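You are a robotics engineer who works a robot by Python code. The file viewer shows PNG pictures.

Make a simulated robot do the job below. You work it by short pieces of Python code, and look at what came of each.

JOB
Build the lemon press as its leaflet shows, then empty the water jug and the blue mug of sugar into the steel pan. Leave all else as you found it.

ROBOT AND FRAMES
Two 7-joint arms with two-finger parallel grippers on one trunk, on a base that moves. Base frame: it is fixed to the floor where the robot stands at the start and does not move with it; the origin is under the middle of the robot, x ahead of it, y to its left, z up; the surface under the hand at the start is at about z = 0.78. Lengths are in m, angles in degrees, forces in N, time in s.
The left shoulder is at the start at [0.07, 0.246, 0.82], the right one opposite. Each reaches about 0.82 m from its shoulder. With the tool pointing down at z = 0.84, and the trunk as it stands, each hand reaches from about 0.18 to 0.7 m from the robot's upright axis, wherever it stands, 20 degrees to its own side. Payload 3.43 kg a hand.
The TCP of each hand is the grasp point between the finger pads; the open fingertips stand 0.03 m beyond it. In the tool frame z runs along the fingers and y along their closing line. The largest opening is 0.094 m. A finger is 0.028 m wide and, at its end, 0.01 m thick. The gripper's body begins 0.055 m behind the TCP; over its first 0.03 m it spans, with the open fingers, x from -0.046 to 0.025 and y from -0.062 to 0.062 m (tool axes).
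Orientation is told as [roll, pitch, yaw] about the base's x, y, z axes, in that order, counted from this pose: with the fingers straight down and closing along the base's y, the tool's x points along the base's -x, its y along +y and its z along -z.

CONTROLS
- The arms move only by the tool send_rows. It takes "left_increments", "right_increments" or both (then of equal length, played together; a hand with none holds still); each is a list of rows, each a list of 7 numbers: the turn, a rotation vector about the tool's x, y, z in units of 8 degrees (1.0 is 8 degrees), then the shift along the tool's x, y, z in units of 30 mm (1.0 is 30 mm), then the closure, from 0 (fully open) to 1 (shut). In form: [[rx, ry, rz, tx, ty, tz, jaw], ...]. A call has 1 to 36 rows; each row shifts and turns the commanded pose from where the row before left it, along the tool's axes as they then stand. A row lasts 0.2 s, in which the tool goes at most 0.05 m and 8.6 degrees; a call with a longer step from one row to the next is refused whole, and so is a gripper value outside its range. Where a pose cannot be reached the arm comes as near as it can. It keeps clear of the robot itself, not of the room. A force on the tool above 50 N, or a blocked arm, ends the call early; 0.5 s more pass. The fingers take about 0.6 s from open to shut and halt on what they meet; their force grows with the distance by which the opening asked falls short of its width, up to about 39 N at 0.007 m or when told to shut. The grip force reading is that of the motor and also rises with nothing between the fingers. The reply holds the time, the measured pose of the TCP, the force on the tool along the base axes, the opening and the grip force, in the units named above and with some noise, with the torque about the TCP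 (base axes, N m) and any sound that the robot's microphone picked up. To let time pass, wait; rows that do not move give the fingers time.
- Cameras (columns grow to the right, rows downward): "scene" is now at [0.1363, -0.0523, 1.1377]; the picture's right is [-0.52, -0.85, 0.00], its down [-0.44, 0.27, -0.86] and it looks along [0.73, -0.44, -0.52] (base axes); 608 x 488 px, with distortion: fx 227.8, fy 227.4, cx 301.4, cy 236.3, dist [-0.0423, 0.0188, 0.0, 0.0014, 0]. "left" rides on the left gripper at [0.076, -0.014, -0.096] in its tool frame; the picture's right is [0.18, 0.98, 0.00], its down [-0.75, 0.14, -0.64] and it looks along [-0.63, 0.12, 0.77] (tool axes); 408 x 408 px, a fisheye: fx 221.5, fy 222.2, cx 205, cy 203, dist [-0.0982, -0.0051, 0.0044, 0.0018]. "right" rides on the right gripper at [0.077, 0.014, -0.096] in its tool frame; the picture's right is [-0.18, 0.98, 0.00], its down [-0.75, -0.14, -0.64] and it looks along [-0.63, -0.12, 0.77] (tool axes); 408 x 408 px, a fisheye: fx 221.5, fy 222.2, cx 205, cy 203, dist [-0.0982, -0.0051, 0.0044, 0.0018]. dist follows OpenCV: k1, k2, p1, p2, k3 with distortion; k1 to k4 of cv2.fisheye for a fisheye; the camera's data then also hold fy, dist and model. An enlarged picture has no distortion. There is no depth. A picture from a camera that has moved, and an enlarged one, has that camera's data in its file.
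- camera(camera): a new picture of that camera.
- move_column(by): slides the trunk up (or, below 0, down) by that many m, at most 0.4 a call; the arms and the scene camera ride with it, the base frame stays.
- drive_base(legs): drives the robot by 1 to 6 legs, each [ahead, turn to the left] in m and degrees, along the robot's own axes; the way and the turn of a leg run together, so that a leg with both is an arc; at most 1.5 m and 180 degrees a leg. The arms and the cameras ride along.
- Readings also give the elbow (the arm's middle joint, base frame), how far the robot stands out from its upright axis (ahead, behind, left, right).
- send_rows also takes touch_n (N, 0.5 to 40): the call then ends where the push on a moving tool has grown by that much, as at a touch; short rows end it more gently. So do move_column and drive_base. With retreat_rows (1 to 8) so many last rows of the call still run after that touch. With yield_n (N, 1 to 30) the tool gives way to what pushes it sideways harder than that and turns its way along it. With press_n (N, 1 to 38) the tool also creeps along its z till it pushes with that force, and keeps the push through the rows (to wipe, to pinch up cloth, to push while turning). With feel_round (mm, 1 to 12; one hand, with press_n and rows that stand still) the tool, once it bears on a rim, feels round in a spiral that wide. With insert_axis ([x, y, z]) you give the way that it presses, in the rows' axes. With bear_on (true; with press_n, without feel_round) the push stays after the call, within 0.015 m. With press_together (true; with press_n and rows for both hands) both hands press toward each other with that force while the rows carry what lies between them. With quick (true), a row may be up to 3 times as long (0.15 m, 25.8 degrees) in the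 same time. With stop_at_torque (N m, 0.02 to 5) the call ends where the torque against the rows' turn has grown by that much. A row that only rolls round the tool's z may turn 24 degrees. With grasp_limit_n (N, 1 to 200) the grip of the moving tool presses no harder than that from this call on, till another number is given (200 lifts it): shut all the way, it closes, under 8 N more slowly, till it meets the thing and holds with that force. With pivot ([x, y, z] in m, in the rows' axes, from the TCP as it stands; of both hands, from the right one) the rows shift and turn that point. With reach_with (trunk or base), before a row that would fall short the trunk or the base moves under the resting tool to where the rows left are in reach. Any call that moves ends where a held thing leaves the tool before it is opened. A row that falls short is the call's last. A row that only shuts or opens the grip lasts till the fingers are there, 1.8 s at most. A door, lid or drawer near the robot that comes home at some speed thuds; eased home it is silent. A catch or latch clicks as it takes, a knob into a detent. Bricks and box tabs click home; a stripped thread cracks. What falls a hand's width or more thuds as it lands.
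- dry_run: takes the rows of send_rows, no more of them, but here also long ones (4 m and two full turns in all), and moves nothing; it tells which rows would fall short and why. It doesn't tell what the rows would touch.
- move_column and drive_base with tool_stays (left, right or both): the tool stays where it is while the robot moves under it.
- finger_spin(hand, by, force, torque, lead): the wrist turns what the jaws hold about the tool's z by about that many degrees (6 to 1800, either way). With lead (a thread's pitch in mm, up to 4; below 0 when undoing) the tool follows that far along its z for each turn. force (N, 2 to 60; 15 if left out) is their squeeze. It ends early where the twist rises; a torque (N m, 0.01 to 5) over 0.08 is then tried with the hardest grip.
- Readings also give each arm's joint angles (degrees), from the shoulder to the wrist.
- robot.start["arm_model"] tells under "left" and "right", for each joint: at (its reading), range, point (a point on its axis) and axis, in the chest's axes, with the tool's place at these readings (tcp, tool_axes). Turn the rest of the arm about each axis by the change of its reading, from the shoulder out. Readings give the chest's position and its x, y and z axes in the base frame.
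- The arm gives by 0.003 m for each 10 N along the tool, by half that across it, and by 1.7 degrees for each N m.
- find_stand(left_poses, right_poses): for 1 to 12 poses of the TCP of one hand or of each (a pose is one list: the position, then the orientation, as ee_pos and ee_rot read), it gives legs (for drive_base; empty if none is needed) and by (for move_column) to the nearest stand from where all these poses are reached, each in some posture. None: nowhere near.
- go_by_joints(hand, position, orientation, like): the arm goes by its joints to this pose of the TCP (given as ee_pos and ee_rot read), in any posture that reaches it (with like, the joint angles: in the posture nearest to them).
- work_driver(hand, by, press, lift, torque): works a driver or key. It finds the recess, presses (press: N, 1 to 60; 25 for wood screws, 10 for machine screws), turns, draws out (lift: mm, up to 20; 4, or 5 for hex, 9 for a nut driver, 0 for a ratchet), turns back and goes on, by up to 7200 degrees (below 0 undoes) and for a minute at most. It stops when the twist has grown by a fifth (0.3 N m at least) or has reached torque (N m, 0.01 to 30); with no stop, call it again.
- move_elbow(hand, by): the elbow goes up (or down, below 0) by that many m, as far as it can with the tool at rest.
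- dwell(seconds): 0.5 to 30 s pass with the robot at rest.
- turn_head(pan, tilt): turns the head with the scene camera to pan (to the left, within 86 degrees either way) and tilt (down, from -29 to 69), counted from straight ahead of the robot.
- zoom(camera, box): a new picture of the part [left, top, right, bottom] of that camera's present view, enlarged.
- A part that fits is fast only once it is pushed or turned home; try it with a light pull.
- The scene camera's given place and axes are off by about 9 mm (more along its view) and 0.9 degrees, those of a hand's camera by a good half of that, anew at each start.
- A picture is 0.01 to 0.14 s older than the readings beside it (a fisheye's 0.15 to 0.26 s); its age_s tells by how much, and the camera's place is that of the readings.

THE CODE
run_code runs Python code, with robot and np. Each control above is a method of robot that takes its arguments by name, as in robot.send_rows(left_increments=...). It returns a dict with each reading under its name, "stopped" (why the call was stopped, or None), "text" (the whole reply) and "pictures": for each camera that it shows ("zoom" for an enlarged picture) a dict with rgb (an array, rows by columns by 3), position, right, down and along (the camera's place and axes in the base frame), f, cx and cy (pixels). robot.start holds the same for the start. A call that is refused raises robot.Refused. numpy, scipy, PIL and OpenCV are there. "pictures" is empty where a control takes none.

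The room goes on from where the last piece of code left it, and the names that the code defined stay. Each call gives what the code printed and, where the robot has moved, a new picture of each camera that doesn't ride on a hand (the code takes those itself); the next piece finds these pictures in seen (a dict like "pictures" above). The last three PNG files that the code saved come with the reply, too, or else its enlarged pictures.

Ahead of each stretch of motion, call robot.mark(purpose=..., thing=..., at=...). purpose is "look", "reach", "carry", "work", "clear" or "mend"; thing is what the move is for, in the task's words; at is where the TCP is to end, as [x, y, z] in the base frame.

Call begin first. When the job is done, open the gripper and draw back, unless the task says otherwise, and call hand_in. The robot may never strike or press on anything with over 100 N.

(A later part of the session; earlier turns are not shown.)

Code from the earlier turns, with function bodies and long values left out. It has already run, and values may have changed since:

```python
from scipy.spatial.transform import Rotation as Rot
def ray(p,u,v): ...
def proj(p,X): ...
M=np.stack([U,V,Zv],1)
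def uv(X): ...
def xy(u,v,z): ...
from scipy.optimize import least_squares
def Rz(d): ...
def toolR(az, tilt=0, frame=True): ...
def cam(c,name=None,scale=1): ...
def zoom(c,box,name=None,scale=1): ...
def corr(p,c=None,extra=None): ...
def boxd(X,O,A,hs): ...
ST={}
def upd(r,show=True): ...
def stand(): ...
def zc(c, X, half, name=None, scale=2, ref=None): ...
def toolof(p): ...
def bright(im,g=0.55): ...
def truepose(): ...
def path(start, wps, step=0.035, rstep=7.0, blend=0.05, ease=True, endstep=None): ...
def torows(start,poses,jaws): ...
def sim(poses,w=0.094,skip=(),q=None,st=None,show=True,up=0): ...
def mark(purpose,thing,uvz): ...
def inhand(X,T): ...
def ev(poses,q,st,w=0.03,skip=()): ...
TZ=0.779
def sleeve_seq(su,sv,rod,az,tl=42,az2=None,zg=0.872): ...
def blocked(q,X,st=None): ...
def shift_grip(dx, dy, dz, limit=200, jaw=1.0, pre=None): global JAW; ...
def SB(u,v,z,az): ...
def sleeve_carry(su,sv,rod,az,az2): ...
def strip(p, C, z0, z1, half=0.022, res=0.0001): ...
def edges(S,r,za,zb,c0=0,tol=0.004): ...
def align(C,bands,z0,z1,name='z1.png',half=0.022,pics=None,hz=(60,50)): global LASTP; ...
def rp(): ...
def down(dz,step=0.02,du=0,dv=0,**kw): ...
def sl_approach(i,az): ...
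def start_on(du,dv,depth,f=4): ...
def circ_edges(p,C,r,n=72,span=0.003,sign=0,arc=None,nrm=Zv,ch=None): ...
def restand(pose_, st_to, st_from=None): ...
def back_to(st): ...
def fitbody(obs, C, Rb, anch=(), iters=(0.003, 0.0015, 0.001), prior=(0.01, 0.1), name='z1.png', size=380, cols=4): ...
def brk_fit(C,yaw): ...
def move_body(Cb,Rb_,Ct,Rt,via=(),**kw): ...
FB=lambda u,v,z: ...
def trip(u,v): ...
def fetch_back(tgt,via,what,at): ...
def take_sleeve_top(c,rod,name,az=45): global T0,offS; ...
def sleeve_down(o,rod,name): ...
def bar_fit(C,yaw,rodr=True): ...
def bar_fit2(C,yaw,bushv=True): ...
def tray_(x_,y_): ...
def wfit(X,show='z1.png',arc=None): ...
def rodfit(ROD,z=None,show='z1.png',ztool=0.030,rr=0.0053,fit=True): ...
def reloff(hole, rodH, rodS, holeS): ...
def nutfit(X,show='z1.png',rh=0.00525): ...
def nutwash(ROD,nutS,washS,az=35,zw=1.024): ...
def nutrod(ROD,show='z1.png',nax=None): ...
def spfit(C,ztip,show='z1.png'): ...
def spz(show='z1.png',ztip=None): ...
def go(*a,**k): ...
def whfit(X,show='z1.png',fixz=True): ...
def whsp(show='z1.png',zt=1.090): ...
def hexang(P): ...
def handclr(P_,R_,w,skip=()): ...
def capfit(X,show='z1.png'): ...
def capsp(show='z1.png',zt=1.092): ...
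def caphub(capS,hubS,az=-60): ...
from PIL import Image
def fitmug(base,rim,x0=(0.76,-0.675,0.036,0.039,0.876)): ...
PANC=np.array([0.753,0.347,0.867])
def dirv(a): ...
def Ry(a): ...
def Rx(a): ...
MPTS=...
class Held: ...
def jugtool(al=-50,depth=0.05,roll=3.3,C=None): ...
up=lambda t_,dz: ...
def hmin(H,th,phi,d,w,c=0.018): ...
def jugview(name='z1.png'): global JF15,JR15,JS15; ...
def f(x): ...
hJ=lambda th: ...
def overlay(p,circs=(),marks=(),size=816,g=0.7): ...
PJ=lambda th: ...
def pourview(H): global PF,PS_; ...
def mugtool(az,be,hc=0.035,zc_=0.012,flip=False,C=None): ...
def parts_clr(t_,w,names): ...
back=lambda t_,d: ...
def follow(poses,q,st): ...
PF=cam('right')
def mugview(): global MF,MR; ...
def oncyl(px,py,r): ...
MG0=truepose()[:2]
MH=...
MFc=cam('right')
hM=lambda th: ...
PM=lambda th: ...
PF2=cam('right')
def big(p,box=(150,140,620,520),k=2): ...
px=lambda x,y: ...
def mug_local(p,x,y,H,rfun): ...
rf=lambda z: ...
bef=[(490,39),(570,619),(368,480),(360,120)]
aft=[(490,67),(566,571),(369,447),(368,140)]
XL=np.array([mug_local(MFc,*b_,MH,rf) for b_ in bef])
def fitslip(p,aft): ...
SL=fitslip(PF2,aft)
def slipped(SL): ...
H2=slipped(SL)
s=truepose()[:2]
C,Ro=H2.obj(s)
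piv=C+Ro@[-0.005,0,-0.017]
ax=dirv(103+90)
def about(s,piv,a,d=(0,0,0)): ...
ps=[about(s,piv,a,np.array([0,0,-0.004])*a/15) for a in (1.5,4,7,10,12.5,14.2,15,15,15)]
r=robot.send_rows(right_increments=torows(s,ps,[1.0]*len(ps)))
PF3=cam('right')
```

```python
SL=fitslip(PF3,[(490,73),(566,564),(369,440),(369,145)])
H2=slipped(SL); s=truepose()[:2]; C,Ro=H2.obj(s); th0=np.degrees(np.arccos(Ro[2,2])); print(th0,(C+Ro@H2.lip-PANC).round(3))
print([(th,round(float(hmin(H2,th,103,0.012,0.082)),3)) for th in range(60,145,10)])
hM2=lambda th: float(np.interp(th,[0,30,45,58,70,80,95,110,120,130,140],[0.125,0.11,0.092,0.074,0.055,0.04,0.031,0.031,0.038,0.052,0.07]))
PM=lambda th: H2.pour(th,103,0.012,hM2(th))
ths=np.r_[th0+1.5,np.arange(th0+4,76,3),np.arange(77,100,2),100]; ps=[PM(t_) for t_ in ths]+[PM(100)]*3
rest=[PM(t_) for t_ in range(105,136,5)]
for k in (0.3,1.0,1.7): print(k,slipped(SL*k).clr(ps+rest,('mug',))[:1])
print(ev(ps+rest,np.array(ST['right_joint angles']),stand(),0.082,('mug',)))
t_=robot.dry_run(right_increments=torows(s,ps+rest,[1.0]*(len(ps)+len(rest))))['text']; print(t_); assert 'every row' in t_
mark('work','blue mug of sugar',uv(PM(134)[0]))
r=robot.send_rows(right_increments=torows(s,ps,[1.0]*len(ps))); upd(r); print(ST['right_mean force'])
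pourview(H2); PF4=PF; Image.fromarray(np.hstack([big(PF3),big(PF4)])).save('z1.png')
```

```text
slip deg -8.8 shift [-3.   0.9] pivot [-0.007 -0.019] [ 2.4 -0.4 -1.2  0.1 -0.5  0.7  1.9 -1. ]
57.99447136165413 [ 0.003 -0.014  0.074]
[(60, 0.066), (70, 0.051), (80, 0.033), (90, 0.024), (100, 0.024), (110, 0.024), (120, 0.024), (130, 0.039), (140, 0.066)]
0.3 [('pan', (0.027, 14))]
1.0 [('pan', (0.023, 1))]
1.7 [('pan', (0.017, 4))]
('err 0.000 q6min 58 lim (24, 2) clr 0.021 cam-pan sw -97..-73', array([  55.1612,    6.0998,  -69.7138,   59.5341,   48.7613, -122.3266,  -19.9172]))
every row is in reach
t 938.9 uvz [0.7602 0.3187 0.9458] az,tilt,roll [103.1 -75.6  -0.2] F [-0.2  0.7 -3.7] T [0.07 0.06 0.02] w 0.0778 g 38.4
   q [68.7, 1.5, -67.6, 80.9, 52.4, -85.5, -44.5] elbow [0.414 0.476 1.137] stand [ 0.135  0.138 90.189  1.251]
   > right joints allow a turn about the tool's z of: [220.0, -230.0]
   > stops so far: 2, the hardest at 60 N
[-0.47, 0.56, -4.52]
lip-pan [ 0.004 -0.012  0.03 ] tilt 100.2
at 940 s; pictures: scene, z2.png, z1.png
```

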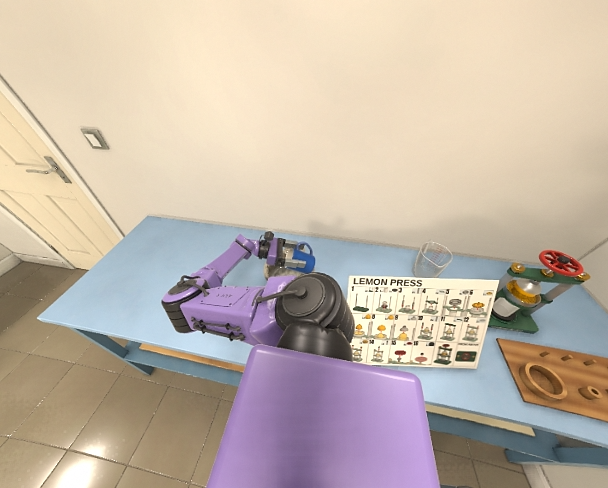

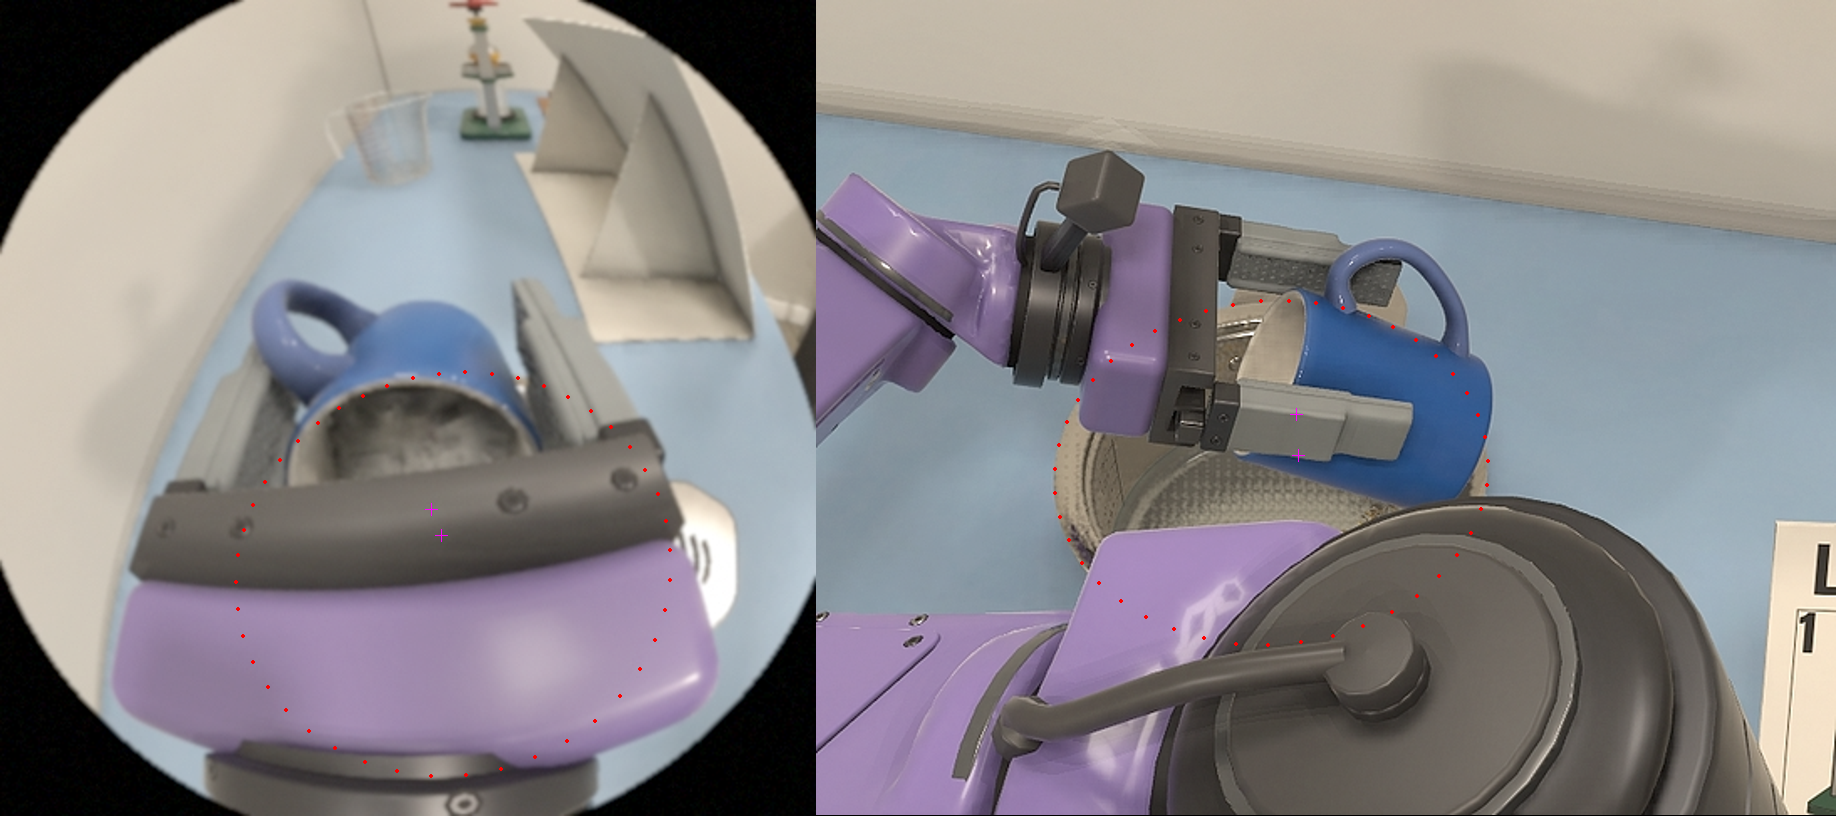

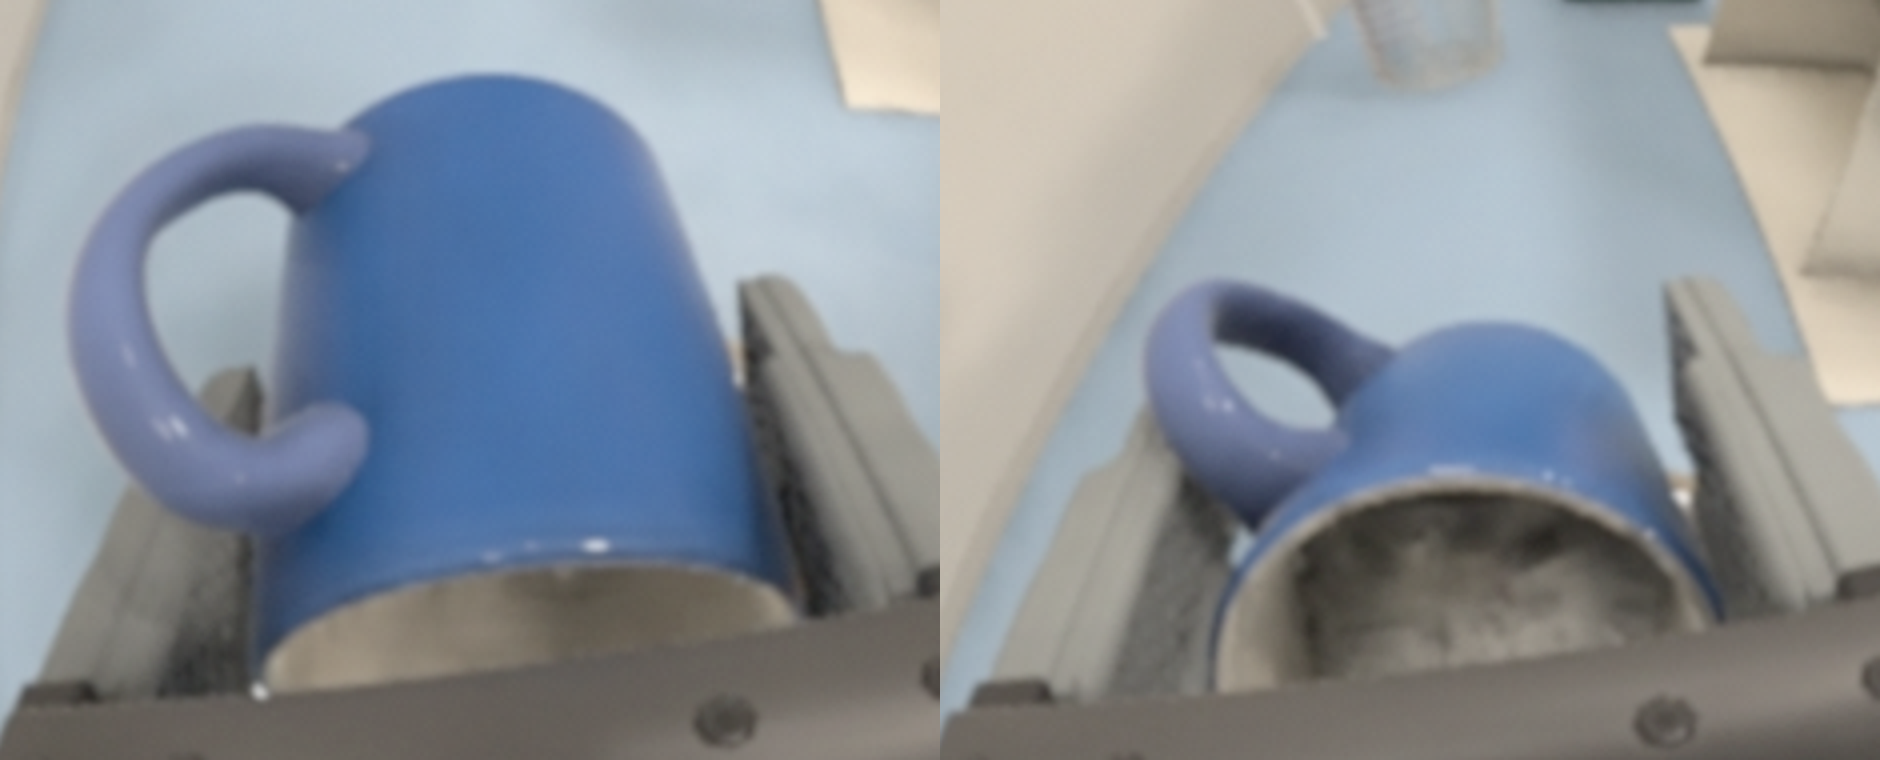

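```python
PF5=cam('right'); PR5=zoom('right',[110,110,310,310]); PS5=zc('scene',xy(0.76,0.30,0.91),26)
Image.fromarray(np.hstack([np.array(Image.fromarray(bright(PR5['rgb'],0.7)).resize((816,816),Image.BICUBIC)),np.array(Image.fromarray(bright(PS5['rgb'],0.8)).resize((1021,816),Image.BICUBIC))])).save('z1.png')
print(PS5['rgb'].shape)
```

```text
(486, 608, 3)
at 940 s; pictures: z1.png
```

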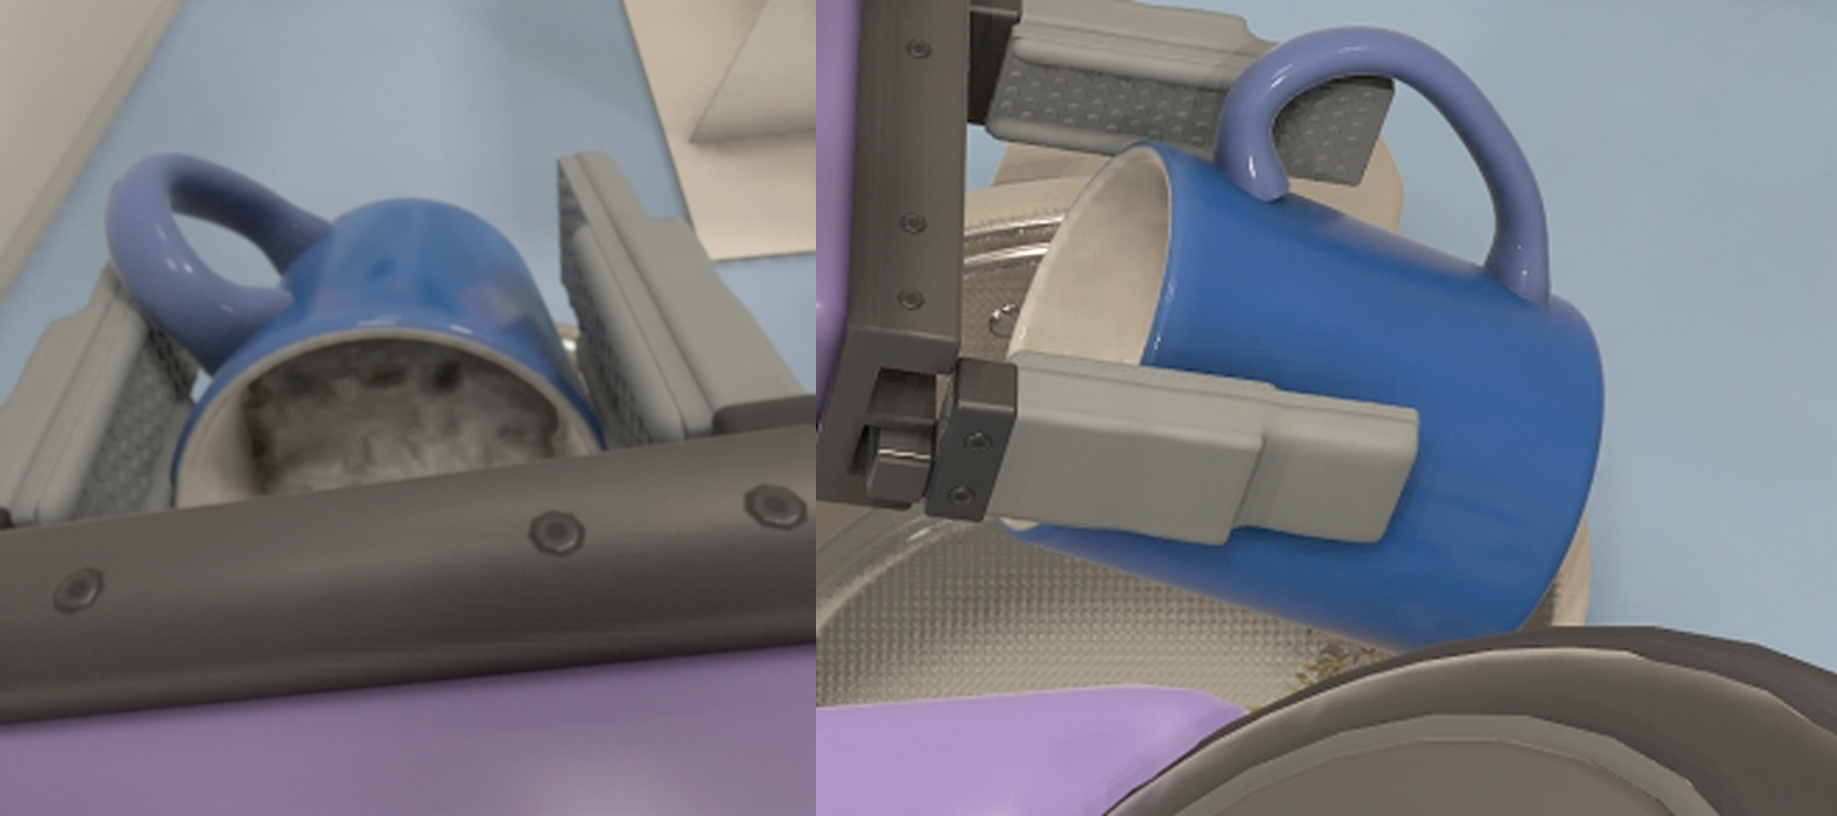

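```python
A_=np.radians(np.arange(0,360,1.5))
def circ3(C,Ro,r,z): return np.c_[r*np.cos(A_),r*np.sin(A_),np.full(len(A_),z)]@Ro.T+C
def raydist(p,pts,X):
    q_=corr(p); O=uv(q_['position']); o=[]
    for a,b_ in pts:
        d=uv(ray(q_,a,b_)); d=d/np.linalg.norm(d); Y=X-O; e=np.linalg.norm(Y-np.outer(Y@d,d),axis=1); o.append(e.min())
    return np.array(o)
hp=lambda L:[(x/2-0.25,y/2-0.25) for x,y in L]; sp_=lambda L:[((x-816)/1.679-0.2,y/1.679-0.2) for x,y in L]
obs=[(PR5,hp([(178,500),(190,440),(225,385),(280,348),(350,330),(420,331),(490,350),(550,392),(592,445)]),0.0378,0),
(PS5,sp_([(1150,145),(1168,180),(1170,240),(1160,300),(1147,355),(1115,158),(1075,200),(1040,260),(1012,335)]),0.0378,0),
(PR5,hp([(335,220),(370,202),(410,197),(450,205),(490,232)]),0.0362,-0.092),
(PS5,sp_([(1595,335),(1604,400),(1597,480),(1570,570),(1530,625)]),0.0362,-0.092)]
s=toolof(PF5); C0_,R0_=MH.obj(s)
def mk(x): return C0_+x[:3],R0_@Ry(x[3])@Rx(x[4])
def f(x):
    C,Ro=mk(x); return np.concatenate([raydist(p,pts,circ3(C,Ro,r_,z_)) for p,pts,r_,z_ in obs])
s_=least_squares(f,[0,0,0,-35,0],x_scale=[1e-3]*3+[1,1],diff_step=None); print(s_.x.round(4),(s_.fun*1e3).round(1))
C,Ro=mk(s_.x); print('tilt',np.degrees(np.arccos(Ro[2,2])),'rim centre',C.round(3),'lip',(C+Ro@MH.lip-PANC).round(3))
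H3=Held(C,Ro,s,MH.pts,MH.lip); print('tcp in mug',H3.p.round(4),'tool z in mug',H3.R[:,2].round(3))
X=circ3(C,Ro,0.038,-0.094); i=X[:,2].argmin(); print('lowest',X[i].round(4),'rad from pan',np.hypot(*(X[i,:2]-PANC[:2])).round(4),H3.clr([s],('mug',))[:1])
print('rim centre in tool',inhand(xy(*C),s).round(4))
```

```text
[ -0.0003   0.0047  -0.0051 -46.4841   1.1867] [0.2 0.4 1.  1.1 0.6 0.4 0.1 0.7 0.9 1.4 1.3 0.8 0.7 0.1 0.7 0.6 1.6 2.  0.2 0.5 0.7 0.3 0.7 1.2 0.1 1.4 3.  2.7]
tilt 62.390420722604006 rim centre [0.755 0.345 0.929] lip [-0.002  0.015  0.029]
tcp in mug [-0.0286 -0.0003 -0.0156] tool z in mug [-0.23  -0.019 -0.973]
lowest [0.7681 0.2808 0.8521] rad from pan 0.0679 [('pan', (-0.015, 0))]
rim centre in tool [-0.0243  0.     -0.0218]
at 940 s; pictures: none, as the robot has not moved
```

```python
s=truepose()[:2]; C,Ro=H3.obj(s); phi0=np.degrees(np.arctan2(Ro[1,2],Ro[0,2])); th0=np.degrees(np.arccos(Ro[2,2])); print(phi0,th0)
ax=dirv(phi0+90)
def right_(th,dz,dh): return H3.tool(C+dh*dirv(phi0)+[0,0,dz],Rot.from_rotvec(np.radians(th-th0)*ax).as_matrix()@Ro)
wR=[right_(52,0.012,0.002),right_(38,0.036,0.003),right_(20,0.058,0.003),right_(0,0.068,0.003)]
ps=path(s,wR,step=0.012,rstep=3.5); print(len(ps)); sim(ps,0.078,('mug',))
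for t_ in ps[::3]:
    C_,R_=H3.obj(t_); X=circ3(C_,R_,0.038,-0.095); lo=X[X[:,2]<0.869]; print(X[:,2].min().round(3), np.hypot(*(lo[:,:2]-PANC[:2]).T).max().round(3) if len(lo) else '-',end=' | ')
mark('mend','blue mug of sugar',uv(wR[-1][0]))
r=go(wR,step=0.012,rstep=3.5,start=s,hold=3); print(ST['right_mean force'])
PR6=zoom('right',[110,110,310,310]); PS6=zc('scene',xy(0.755,0.345,0.95),45)
Image.fromarray(np.hstack([np.array(Image.fromarray(bright(PR6['rgb'],0.7)).resize((816,816),Image.BICUBIC)),np.array(Image.fromarray(bright(PS6['rgb'],0.8)).resize((1021,816),Image.BICUBIC))])).save('z1.png')
```

```text
101.82958088194731 62.390420722604006
21
sim n 21 err 0.000 q [ 114.   16.  -67.  110.   77.  -55. -106.] elbow [0.485 0.462 1.349] [('body-pan', 0.053, 0), ('fing-pan', 0.06, 1), ('cam-pan', 0.071, 0), ('arm-pan', 0.073, 0)]
0.852 0.083 | 0.854 0.072 | 0.862 0.049 | 0.872 - | 0.882 - | 0.891 - | 0.899 - | t 944.4 uvz [0.7595 0.3189 0.9815] az,tilt,roll [102.3 -13.5  -1.4] F [ 0.2 -0.8 -4.8] T [-0.14 -0.01 -0.04] w 0.0779 g 39.0
   q [111.4, 14.6, -67.2, 110.8, 80.6, -56.2, -107.1] elbow [0.478 0.469 1.342] stand [ 0.136  0.138 90.194  1.254]
   > right joints allow a turn about the tool's z of: [280.0, -130.0]
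   > stops so far: 2, the hardest at 60 N
   true [0.7601 0.3183 0.9822] [102.38 -13.46  -1.29] miss mm [-0.7 -2.   0.5]
[-0.31, -0.15, -4.64]
at 944 s; pictures: scene, z1.png
```

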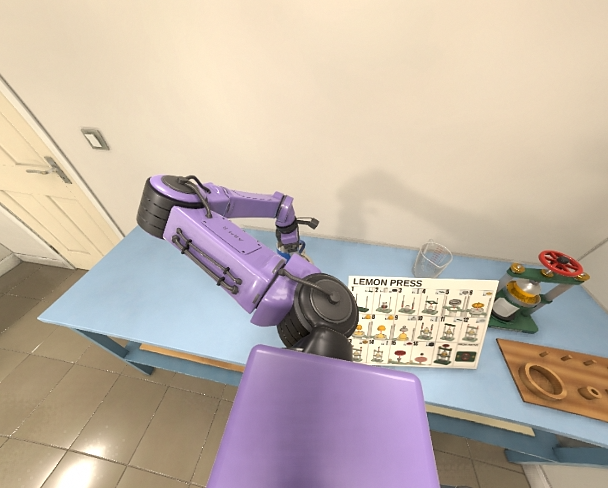

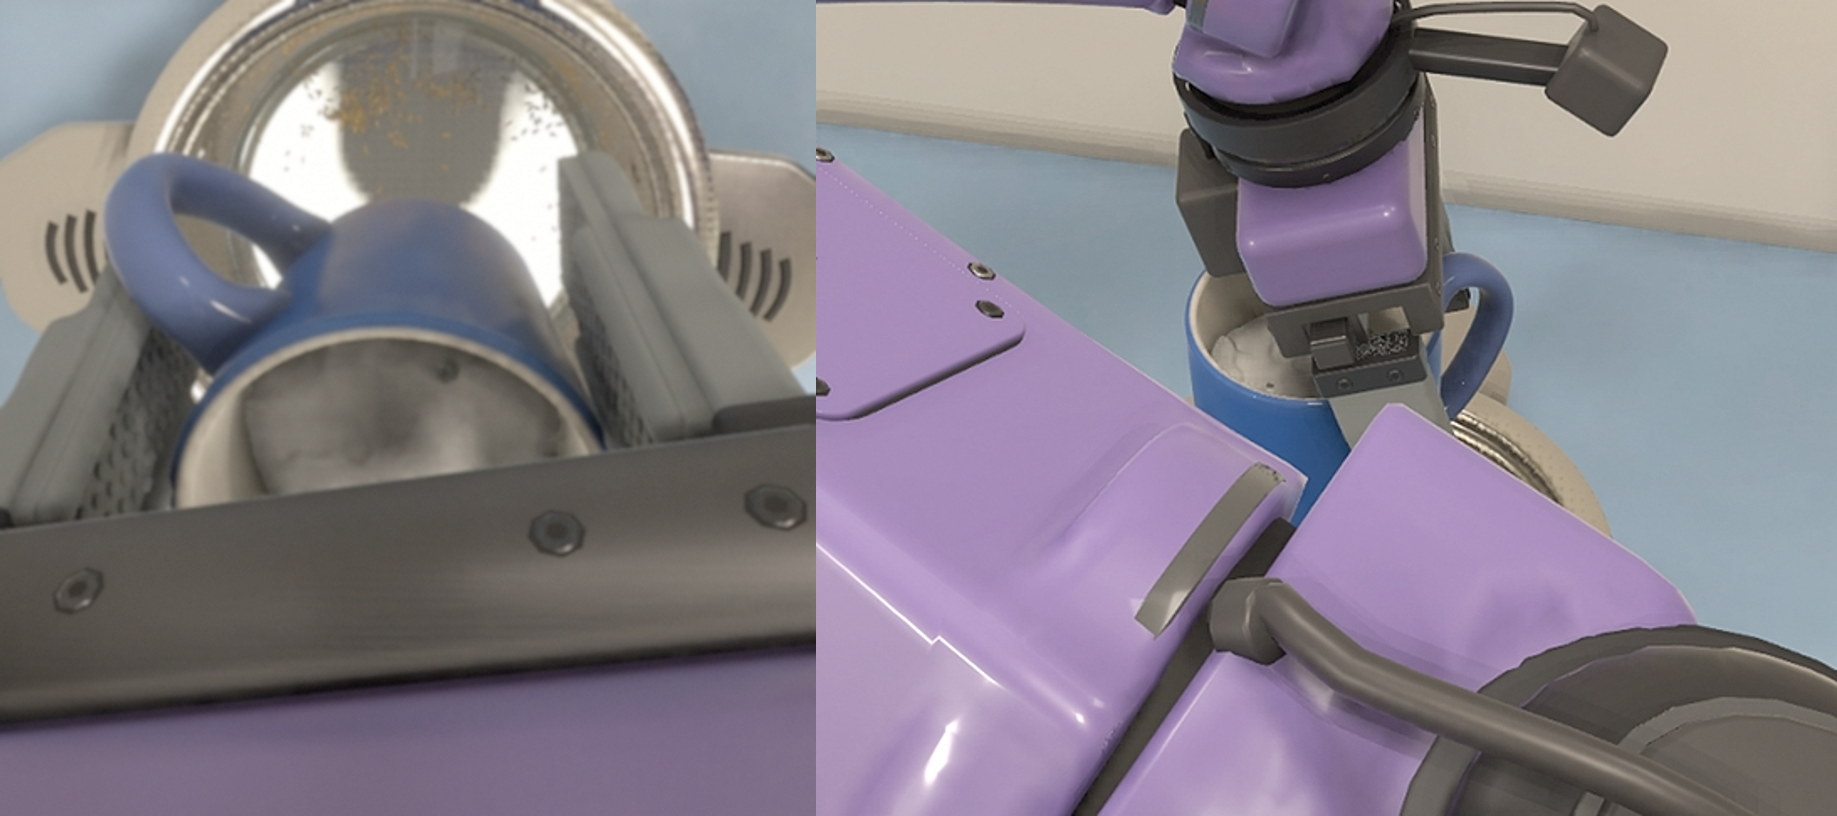

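```python
HC=np.array([(0.04,-0.018),(0.056,-0.014),(0.068,-0.026),(0.067,-0.046),(0.056,-0.066),(0.04,-0.079)])
HCd=np.c_[np.interp(np.linspace(0,5,40),range(6),HC[:,0]),np.interp(np.linspace(0,5,40),range(6),HC[:,1])]
def mugclr(be,hc,zc_,ha,w,flip=False):
    # mug frame: x = facing; ha = handle direction from facing
    R_=M.T@(toolR(180,-be) if flip else toolR(0,be)); P_=np.array([0,0,-hc])-R_[:,2]*zc_
    Hp=(np.c_[np.outer(HCd[:,0],dirv(ha)[:2]),HCd[:,1]]-P_)@R_; Rp=(circ3(np.zeros(3),np.eye(3),0.041,0)-P_)@R_
    bx=lambda X,lo,hi: boxd(X,(np.array(lo)+hi)/2,np.eye(3),(np.array(hi)-lo)/2)
    body=lambda X: np.minimum(bx(X,(-0.025,-0.062,-0.115),(0.025,0.062,-0.055)),bx(X,(-0.046,-0.03,-0.1),(-0.025,0.03,-0.06)))
    fing=lambda X: np.minimum(bx(X,(-0.014,w/2,-0.055),(0.014,w/2+0.015,0.03)),bx(X,(-0.014,-w/2-0.015,-0.055),(0.014,-w/2,0.03)))
    return np.round([body(Rp).min(),body(Hp).min()-0.0075,fing(Hp).min()-0.0075],4)
print('old',mugclr(33,0.036,0.012,-150,0.082))
for be,hc,zc_,ha in [(40,0.048,0.018,-150),(43,0.045,0.016,-150),(43,0.048,0.018,-155),(45,0.045,0.018,-152),(45,0.048,0.02,-152),(50,0.04,0.018,-155),(50,0.056,0.016,-50),(55,0.058,0.016,-50),(60,0.06,0.016,-50)]:
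    print(be,hc,zc_,ha,'rim-body,handle-body,handle-finger',mugclr(be,hc,zc_,ha,0.082),'lever',round(0.055-(hc-0.014/np.sin(np.radians(be))),3))
def mugheld(C,az,be,hc,zc_,ga,ha):
    t_=mugtool(az,be,hc,zc_,C=np.array(C))
    pts=np.vstack([MPTS,np.c_[np.outer(HC[:,0]+0.007,dirv(ha-ga)[:2]),HC[:,1]]])
    return Held(C,Rz(az+ga),t_,pts,(0.038,0,0)),t_
for be,hc,zc_,ha in [(43,0.046,0.018,-152),(55,0.058,0.016,-50)]:
    for ga in (50,60,70,80):
        H,_=mugheld((0.68,0.55,0.874),20,be,hc,zc_,ga,ha)
        print(be,ga,[round(float(hmin(H,th,85,0.012,0.082,c=0.015)),3) for th in (70,80,90,100,110,120,130,135,140)])
```

```text
old [0.0145 0.0151 0.0119]
40 0.048 0.018 -150 rim-body,handle-body,handle-finger [0.0099 0.0083 0.0051] lever 0.029
43 0.045 0.016 -150 rim-body,handle-body,handle-finger [0.0101 0.0078 0.0048] lever 0.031
43 0.048 0.018 -155 rim-body,handle-body,handle-finger [0.0099 0.0061 0.009 ] lever 0.028
45 0.045 0.018 -152 rim-body,handle-body,handle-finger [0.0122 0.0086 0.0061] lever 0.03
45 0.048 0.02 -152 rim-body,handle-body,handle-finger [0.0121 0.0085 0.0054] lever 0.027
50 0.04 0.018 -155 rim-body,handle-body,handle-finger [0.0159 0.0094 0.0087] lever 0.033
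50 0.056 0.016 -50 rim-body,handle-body,handle-finger [0.0036 0.0619 0.0118] lever 0.017
55 0.058 0.016 -50 rim-body,handle-body,handle-finger [0.0041 0.0652 0.0119] lever 0.014
60 0.06 0.016 -50 rim-body,handle-body,handle-finger [0.0085 0.0687 0.0119] lever 0.011
43 50 [0.048, 0.036, 0.03, 0.021, 0.021, 0.021, 0.03, 0.036, 0.042]
43 60 [0.048, 0.039, 0.033, 0.024, 0.027, 0.033, 0.042, 0.048, 0.054]
43 70 [0.048, 0.039, 0.033, 0.033, 0.036, 0.048, 0.057, 0.063, 0.066]
43 80 [0.051, 0.039, 0.036, 0.042, 0.051, 0.06, 0.069, 0.075, 0.078]
55 50 [0.048, 0.039, 0.03, 0.021, 0.021, 0.021, 0.018, 0.018, 0.018]
55 60 [0.051, 0.042, 0.033, 0.024, 0.021, 0.021, 0.018, 0.021, 0.027]
55 70 [0.054, 0.042, 0.033, 0.024, 0.024, 0.027, 0.036, 0.039, 0.042]
55 80 [0.054, 0.042, 0.033, 0.033, 0.039, 0.045, 0.048, 0.051, 0.051]
at 944 s; pictures: none, as the robot has not moved
```

```python
s=truepose()[:2]; C,Ro=H3.obj(s); a3=np.degrees(np.arctan2(Ro[1,0],Ro[0,0])); print(C.round(3),a3,np.degrees(np.arccos(Ro[2,2])))
hM3=lambda th: float(np.interp(th,[0,30,50,60,70,80,95,110,120,130,140],[0.125,0.108,0.084,0.069,0.054,0.043,0.037,0.04,0.051,0.061,0.07]))
st=stand(); q0=np.array(ST['right_joint angles'])
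for S,az0 in [((0.68,0.54),25),((0.70,0.53),10),((0.64,0.52),40)]:
    Cs=np.r_[S,0.8745]
    wS=[H3.tool(Cs+[0,0,0.122],Rz(az0)),H3.tool(Cs,Rz(az0))]
    ps=path(s,wS); s1,q1=ev(ps,q0,st,0.08,('mug',)); print(S,az0,s1,H3.clr(ps,('mug','table'))[:1])
    H4,t4=mugheld(Cs,az0,45,0.048,0.02,70,-152)
    s2,q2=ev(path(wS[-1],[t4]),q1,st,0.094,('mug',)); print('   regrip',s2)
    for phi in (60,75,90,105):
        PP=[H4.pour(th,phi,0.012,hM3(th)) for th in range(20,141,5)]
        ps=path(t4,[up(t4,0.125)]+PP); s3,q3=ev(ps,q2,st,0.082,('mug',)); print('   phi',phi,s3,q3.round(),H4.clr(ps,('mug','table'))[:1])
```

```text
[0.754 0.346 0.998] 102.4224735691998 0.23377712925072155
(0.68, 0.54) 25 err 0.000 q6min 57 lim (26, 2) clr 0.050 fing-pan sw -57..-49 [('pan', (0.032, 0))]
   regrip err 0.124 q6min 31 lim (0, 2) clr -0.027 fing-pan sw -94..-51
   phi 60 err 0.175 q6min 1 lim (0, 2) clr -0.019 fing-pan sw -89..-12 [  82.   22.  -28.   67.   90.  132. -172.] [('pan', (0.022, 9))]
   phi 75 err 0.113 q6min 4 lim (0, 2) clr -0.019 fing-pan sw -89..-24 [  86.   18.  -27.   79.   90.  117. -172.] [('pan', (0.022, 16))]
   phi 90 err 0.113 q6min 13 lim (0, 2) clr -0.020 fing-pan sw -114..-63 [ 44. -20. -83.  90.  31. -78.   8.] [('pan', (0.022, 16))]
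   phi 105 err 0.113 q6min 0 lim (0, 2) clr -0.020 fing-pan sw -102..-39 [  75.   -8.  -43.   99.  108.   78. -169.] [('pan', (0.022, 10))]
(0.7, 0.53) 10 err 0.000 q6min 57 lim (30, 2) clr 0.038 fing-pan sw -57..-48 [('pan', (0.032, 0))]
   regrip err 0.006 q6min 13 lim (0, 2) clr 0.026 fing-pan sw -75..-50
   phi 60 err 0.175 q6min 6 lim (0, 2) clr 0.021 body-pan sw -72..-11 [  82.   22.  -28.   67.   90.  132. -172.] [('pan', (0.022, 9))]
   phi 75 err 0.003 q6min 10 lim (0, 2) clr 0.022 fing-pan sw -99..-61 [ 55.  -9. -72.  79.  31. -96.  14.] [('pan', (0.022, 16))]
   phi 90 err 0.029 q6min 13 lim (0, 2) clr 0.022 body-pan sw -114..-61 [ 43. -20. -83.  90.  32. -78.   8.] [('pan', (0.022, 16))]
   phi 105 err 0.085 q6min 4 lim (0, 2) clr 0.021 body-pan sw -99..-45 [  74.  -10.  -44.   99.  110.   77. -169.] [('pan', (0.022, 16))]
(0.64, 0.52) 40 err 0.000 q6min 57 lim (19, 2) clr 0.032 fing-pan sw -57..-50 [('pan', (0.031, 2))]
   regrip err 0.260 q6min 38 lim (0, 2) clr 0.002 fing-pan sw -72..32
   phi 60 err 0.514 q6min 2 lim (0, 4) clr 0.020 fing-pan sw -51..30 [  82.   22.  -28.   67.   90.  132. -172.] [('pan', (0.022, 16))]
   phi 75 err 0.342 q6min 1 lim (0, 4) clr 0.017 body-pan sw -70..30 [  86.   18.  -27.   79.   90.  117. -172.] [('pan', (0.022, 9))]
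   phi 90 err 0.287 q6min 12 lim (0, 2) clr 0.022 body-pan sw -114..30 [ 43. -20. -83.  90.  32. -78.   8.] [('pan', (0.022, 16))]
   phi 105 err 0.287 q6min 0 lim (0, 5) clr 0.020 fing-pan sw -103..30 [  75.   -8.  -43.   99.  108.   79. -169.] [('pan', (0.022, 16))]
at 944 s; pictures: none, as the robot has not moved
```

```python
for S,az0 in [((0.86,0.17),45),((0.87,0.14),70),((0.80,0.52),0),((0.80,0.52),-20),((0.75,0.54),-20)]:
    Cs=np.r_[S,0.8745]
    wS=[H3.tool(Cs+[0,0,0.122],Rz(az0)),H3.tool(Cs,Rz(az0))]
    ps=path(s,wS); s1,q1=ev(ps,q0,st,0.08,('mug',)); print(S,az0,s1,H3.clr(ps,('mug','table'))[:1])
    for ga in (70,62):
      H4,t4=mugheld(Cs,az0,45,0.048,0.02,ga,-152)
      s2,q2=ev(path(wS[-1],[t4]),q1,st,0.094,('mug',)); print('   regrip',s2)
      for ph0,ph1 in ((110,75),(75,75),(70,60)):
        PP=[H4.pour(th,np.interp(th,[30,75],[ph0,ph1]),0.012,hM3(th)) for th in range(35,141,5)]
        ps=path(t4,[up(t4,0.125)]+PP); s3,q3=ev(ps,q2,st,0.082,('mug',)); print('   ',ga,'phi',ph0,ph1,s3,q3.round(),H4.clr(ps,('mug','table'))[:1])
```

```text
(0.86, 0.17) 45 err 0.000 q6min 57 lim (34, 4) clr 0.058 fing-pan sw -60..-54 [('pan', (0.031, 1))]
   regrip err 0.000 q6min 50 lim (21, 5) clr 0.046 cam-table sw -53..-38
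    70 phi 110 75 err 0.105 q6min 10 lim (0, 5) clr 0.017 body-pan sw -94..-24 [  86.   18.  -27.   79.   90.  117. -172.] [('pan', (0.022, 12))]
    70 phi 75 75 err 0.105 q6min 1 lim (0, 5) clr 0.017 body-pan sw -66..-24 [  86.   18.  -27.   79.   90.  117. -172.] [('pan', (0.022, 14))]
    70 phi 70 60 err 0.175 q6min 5 lim (0, 5) clr 0.020 fing-pan sw -60..-12 [  82.   22.  -28.   67.   90.  132. -172.] [('pan', (0.022, 15))]
   regrip err 0.000 q6min 50 lim (21, 5) clr 0.046 cam-table sw -53..-38
    62 phi 110 75 err 0.130 q6min 1 lim (0, 5) clr 0.022 fing-pan sw -76..-15 [  88.   21.  -26.   78.   90.  119. -172.] [('pan', (0.022, 12))]
    62 phi 75 75 err 0.130 q6min 3 lim (0, 5) clr 0.022 fing-pan sw -54..-15 [  88.   21.  -26.   78.   90.  119. -172.] [('pan', (0.022, 13))]
    62 phi 70 60 err 0.201 q6min 5 lim (0, 5) clr 0.021 fing-pan sw -51..-5 [  83.   25.  -27.   64.   90.  135. -172.] [('pan', (0.022, 14))]
(0.87, 0.14) 70 err 0.000 q6min 54 lim (34, 4) clr 0.081 fing-pan sw -61..-54 [('pan', (0.031, 0))]
   regrip err 0.000 q6min 53 lim (40, 5) clr 0.046 cam-table sw -52..-41
    70 phi 110 75 err 0.105 q6min 0 lim (0, 5) clr 0.017 body-pan sw -96..-24 [  86.   18.  -27.   79.   90.  117. -172.] [('pan', (0.022, 14))]
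    70 phi 75 75 err 0.105 q6min 3 lim (0, 5) clr 0.017 body-pan sw -66..-24 [  86.   18.  -27.   79.   90.  117. -172.] [('pan', (0.022, 17))]
    70 phi 70 60 err 0.175 q6min 4 lim (0, 7) clr 0.021 body-pan sw -61..-12 [  82.   22.  -28.   67.   90.  132. -172.] [('pan', (0.022, 18))]
   regrip err 0.000 q6min 53 lim (40, 5) clr 0.046 cam-table sw -52..-41
    62 phi 110 75 err 0.130 q6min 0 lim (0, 5) clr 0.021 fing-pan sw -74..-15 [  88.   21.  -26.   78.   90.  119. -172.] [('pan', (0.022, 14))]
    62 phi 75 75 err 0.130 q6min 0 lim (0, 7) clr 0.023 fing-pan sw -62..-15 [  88.   21.  -26.   78.   90.  119. -172.] [('pan', (0.022, 16))]
    62 phi 70 60 err 0.201 q6min 1 lim (0, 7) clr 0.021 fing-pan sw -62..-4 [  83.   25.  -27.   64.   90.  135. -172.] [('pan', (0.022, 17))]
(0.8, 0.52) 0 err 0.000 q6min 57 lim (34, 4) clr 0.018 fing-pan sw -57..-48 [('pan', (0.032, 0))]
   regrip err 0.000 q6min 11 lim (19, 2) clr 0.011 fing-pan sw -73..-52
    70 phi 110 75 err 0.105 q6min 12 lim (0, 5) clr 0.017 body-pan sw -102..-24 [  86.   18.  -27.   79.   90.  117. -172.] [('pan', (0.022, 9))]
    70 phi 75 75 err 0.000 q6min 12 lim (5, 2) clr 0.017 body-pan sw -104..-72 [ 52. -10. -75.  79.  34. -96.  12.] [('pan', (0.022, 9))]
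    70 phi 70 60 err 0.000 q6min 12 lim (7, 2) clr 0.017 body-pan sw -90..-72 [  60.    2.  -65.   67.   38. -117.   22.] [('pan', (0.022, 13))]
   regrip err 0.000 q6min 11 lim (19, 2) clr 0.011 fing-pan sw -73..-52
    62 phi 110 75 err 0.130 q6min 7 lim (0, 5) clr 0.017 fing-pan sw -100..-15 [  88.   21.  -26.   78.   90.  119. -172.] [('pan', (0.022, 15))]
    62 phi 75 75 err 0.000 q6min 12 lim (6, 2) clr 0.017 body-pan sw -104..-72 [ 53.  -8. -77.  78.  40. -99.   5.] [('pan', (0.022, 9))]
    62 phi 70 60 err 0.000 q6min 12 lim (8, 2) clr 0.017 body-pan sw -89..-72 [  62.    5.  -65.   64.   43. -121.   18.] [('pan', (0.022, 13))]
(0.8, 0.52) -20 err 0.000 q6min 57 lim (34, 4) clr 0.027 fing-pan sw -58..-47 [('pan', (0.032, 0))]
   regrip err 0.000 q6min 39 lim (17, 2) clr 0.018 fing-pan sw -90..-51
    70 phi 110 75 err 0.105 q6min 13 lim (0, 5) clr 0.017 body-pan sw -102..-24 [  86.   18.  -27.   79.   90.  117. -172.] [('pan', (0.022, 11))]
    70 phi 75 75 err 0.000 q6min 20 lim (6, 2) clr 0.022 fing-pan sw -100..-72 [ 55. -10. -72.  79.  31. -96.  14.] [('pan', (0.022, 9))]
    70 phi 70 60 err 0.000 q6min 23 lim (8, 2) clr 0.022 fing-pan sw -89..-74 [  61.    3.  -63.   67.   36. -117.   23.] [('pan', (0.022, 13))]
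   regrip err 0.000 q6min 39 lim (17, 2) clr 0.018 fing-pan sw -90..-51
    62 phi 110 75 err 0.130 q6min 0 lim (0, 5) clr 0.021 fing-pan sw -99..-15 [  88.   21.  -26.   78.   90.  119. -172.] [('pan', (0.022, 12))]
    62 phi 75 75 err 0.000 q6min 22 lim (8, 2) clr 0.023 fing-pan sw -98..-69 [ 57.  -7. -72.  78.  35. -99.   8.] [('pan', (0.022, 9))]
    62 phi 70 60 err 0.000 q6min 24 lim (9, 2) clr 0.023 fing-pan sw -89..-70 [  64.    6.  -62.   64.   40. -121.   20.] [('pan', (0.022, 14))]
(0.75, 0.54) -20 err 0.000 q6min 57 lim (34, 4) clr 0.049 fing-pan sw -57..-46 [('pan', (0.032, 0))]
   regrip err 0.000 q6min 41 lim (9, 2) clr 0.034 fing-pan sw -89..-50
    70 phi 110 75 err 0.105 q6min 13 lim (0, 5) clr 0.017 body-pan sw -103..-24 [  86.   18.  -27.   79.   90.  117. -172.] [('pan', (0.022, 11))]
    70 phi 75 75 err 0.000 q6min 20 lim (2, 2) clr 0.022 fing-pan sw -100..-72 [ 55. -10. -72.  79.  31. -96.  14.] [('pan', (0.022, 9))]
    70 phi 70 60 err 0.000 q6min 23 lim (2, 2) clr 0.022 fing-pan sw -88..-73 [  61.    3.  -63.   67.   36. -117.   23.] [('pan', (0.022, 9))]
   regrip err 0.000 q6min 41 lim (9, 2) clr 0.034 fing-pan sw -89..-50
    62 phi 110 75 err 0.130 q6min 0 lim (0, 5) clr 0.021 fing-pan sw -100..-15 [  88.   21.  -26.   78.   90.  119. -172.] [('pan', (0.022, 12))]
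    62 phi 75 75 err 0.000 q6min 23 lim (2, 2) clr 0.023 fing-pan sw -99..-70 [ 57.  -7. -72.  78.  36. -99.   8.] [('pan', (0.022, 9))]
    62 phi 70 60 err 0.000 q6min 24 lim (2, 2) clr 0.021 fing-pan sw -88..-70 [  64.    6.  -62.   64.   40. -121.   20.] [('pan', (0.022, 14))]
at 944 s; pictures: none, as the robot has not moved
```

```python
for S,az0,phi in [((0.79,0.535),-18,62),((0.81,0.535),-25,55),((0.81,0.535),-25,62)]:
    Cs=np.r_[S,0.8745]
    wS=[H3.tool(np.r_[0.775,0.50,0.997],Rz(az0+15)),H3.tool(Cs+[0,0,0.07],Rz(az0)),H3.tool(Cs,Rz(az0))]
    ps=path(s,wS); s1,q1=ev(ps,q0,st,0.08,('mug',)); print(S,az0,s1,H3.clr(ps,('mug','table'))[:1])
    H4,t4=mugheld(Cs,az0,45,0.048,0.02,70,-152)
    s2,q2=ev(path(wS[-1],[t4]),q1,st,0.094,('mug',)); print('   regrip',s2)
    PP=[H4.pour(th,phi,0.012,hM3(th)) for th in range(30,141,10)]
    ps=path(t4,[up(t4,0.125)]+PP); s3,q3=ev(ps,q2,st,0.082,('mug',)); print('   phi',phi,s3,q3.round(),H4.clr(ps,('mug','table'))[:1])
    seq=wS+[t4,up(t4,0.125)]+PP
    print(robot.dry_run(right_increments=torows(s,seq,[1.0]*len(seq)))['text'])
```

```text
(0.79, 0.535) -18 err 0.000 q6min 57 lim (34, 4) clr 0.040 fing-pan sw -57..-47 [('pan', (0.032, 0))]
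   regrip err 0.000 q6min 39 lim (15, 2) clr 0.030 fing-pan sw -90..-50
   phi 62 err 0.000 q6min 27 lim (6, 2) clr 0.020 fing-pan sw -90..-75 [  60.    1.  -65.   68.   35. -114.   21.] [('pan', (0.022, 14))]
every row is in reach
(0.81, 0.535) -25 err 0.000 q6min 57 lim (34, 4) clr 0.045 fing-pan sw -57..-47 [('pan', (0.032, 0))]
   regrip err 0.000 q6min 47 lim (22, 2) clr 0.036 fing-pan sw -91..-50
   phi 55 err 0.000 q6min 35 lim (7, 2) clr 0.020 fing-pan sw -90..-77 [  63.    7.  -59.   62.   39. -126.   28.] [('pan', (0.022, 14))]
every row is in reach
(0.81, 0.535) -25 err 0.000 q6min 57 lim (34, 4) clr 0.045 fing-pan sw -57..-47 [('pan', (0.032, 0))]
   regrip err 0.000 q6min 47 lim (22, 2) clr 0.036 fing-pan sw -91..-50
   phi 62 err 0.000 q6min 27 lim (8, 2) clr 0.020 fing-pan sw -90..-74 [  61.    1.  -64.   68.   35. -114.   22.] [('pan', (0.022, 14))]
every row is in reach
at 944 s; pictures: scene
```

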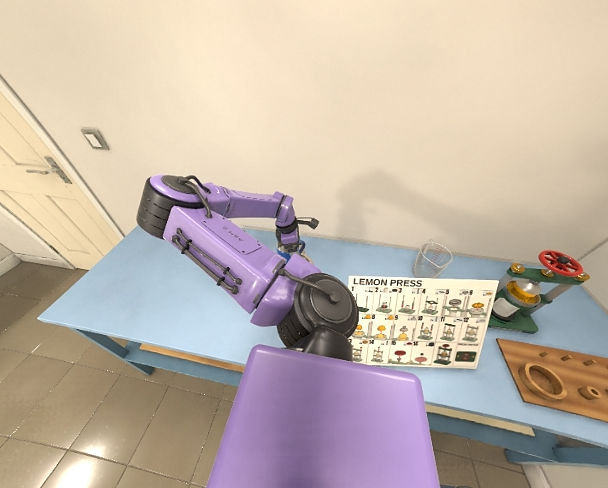

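```python
Cs=np.array([0.81,0.535,0.8745]); az0=-25
wS=[H3.tool(np.r_[0.785,0.50,0.999],Rz(az0+22)),H3.tool(Cs+[0,0,0.07],Rz(az0)),H3.tool(Cs+[0,0,0.008],Rz(az0))]
mark('mend','blue mug of sugar',uv(H3.tool(Cs,Rz(az0))[0]))
r=go(wS,step=0.022,rstep=6,endstep=0.004,start=s)
r=down(0.016,step=0.003,touch_n=4,ease=False)
T_=truepose(); C,Ro=H3.obj(T_[:2]); print(C.round(4),np.degrees(np.arccos(Ro[2,2])))
PR7=zoom('right',[110,110,310,310]); PS7=zc('scene',xy(*Cs),45)
Image.fromarray(np.hstack([np.array(Image.fromarray(bright(PR7['rgb'],0.7)).resize((816,816),Image.BICUBIC)),overlay(PS7,[(*C,0.039),(*C[:2],TZ+0.003,0.036)],size=1021,g=0.8)])).save('z1.png')
```

```text
t 950.6 uvz [0.7819 0.5493 0.8648] az,tilt,roll [-24.7 -13.2  -1.1] F [ 0.2 -1.  -5.4] T [0.11 0.12 0.01] w 0.0779 g 38.6
   q [90.7, 33.1, -44.1, 54.1, 88.2, -77.7, 56.6] elbow [0.556 0.441 1.234] stand [ 0.135  0.138 90.194  1.251]
   > right joints allow a turn about the tool's z of: [110.0, -230.0]
   > stops so far: 2, the hardest at 60 N
   true [0.7834 0.5471 0.865 ] [-24.92 -13.33  -1.  ] miss mm [-0.6  0.3 -1.9]
t 952.1 uvz [0.7816 0.5481 0.8585] az,tilt,roll [-24.9 -13.4  -1.2] F [ 0.2 -0.2 -2.9] T [0.   0.18 0.  ] w 0.0779 g 39.0
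   q [89.6, 33.6, -43.0, 52.9, 87.8, -77.4, 57.0] elbow [0.559 0.437 1.225] stand [ 0.135  0.139 90.194  1.251]
   STOPPED: stopped in row 5 (right hand): the force on the tool changed by as much as was asked; the commanded pose now lies on the row's line, as far along as the tool got
   > right joints allow a turn about the tool's z of: [110.0, -230.0]
   > stops so far: 2, the hardest at 60 N
   > stopped in row 5 (right hand): the force on the tool changed by as much as was asked; the commanded pose now lies on the row's line, as far along as the tool got
   true [0.7827 0.5481 0.8578] [-25.   -13.44  -1.17] miss mm [ 0.8 -1.2  9. ]
[0.8088 0.5363 0.8733] 0.16231091814648085
at 952 s; pictures: scene, z1.png
```

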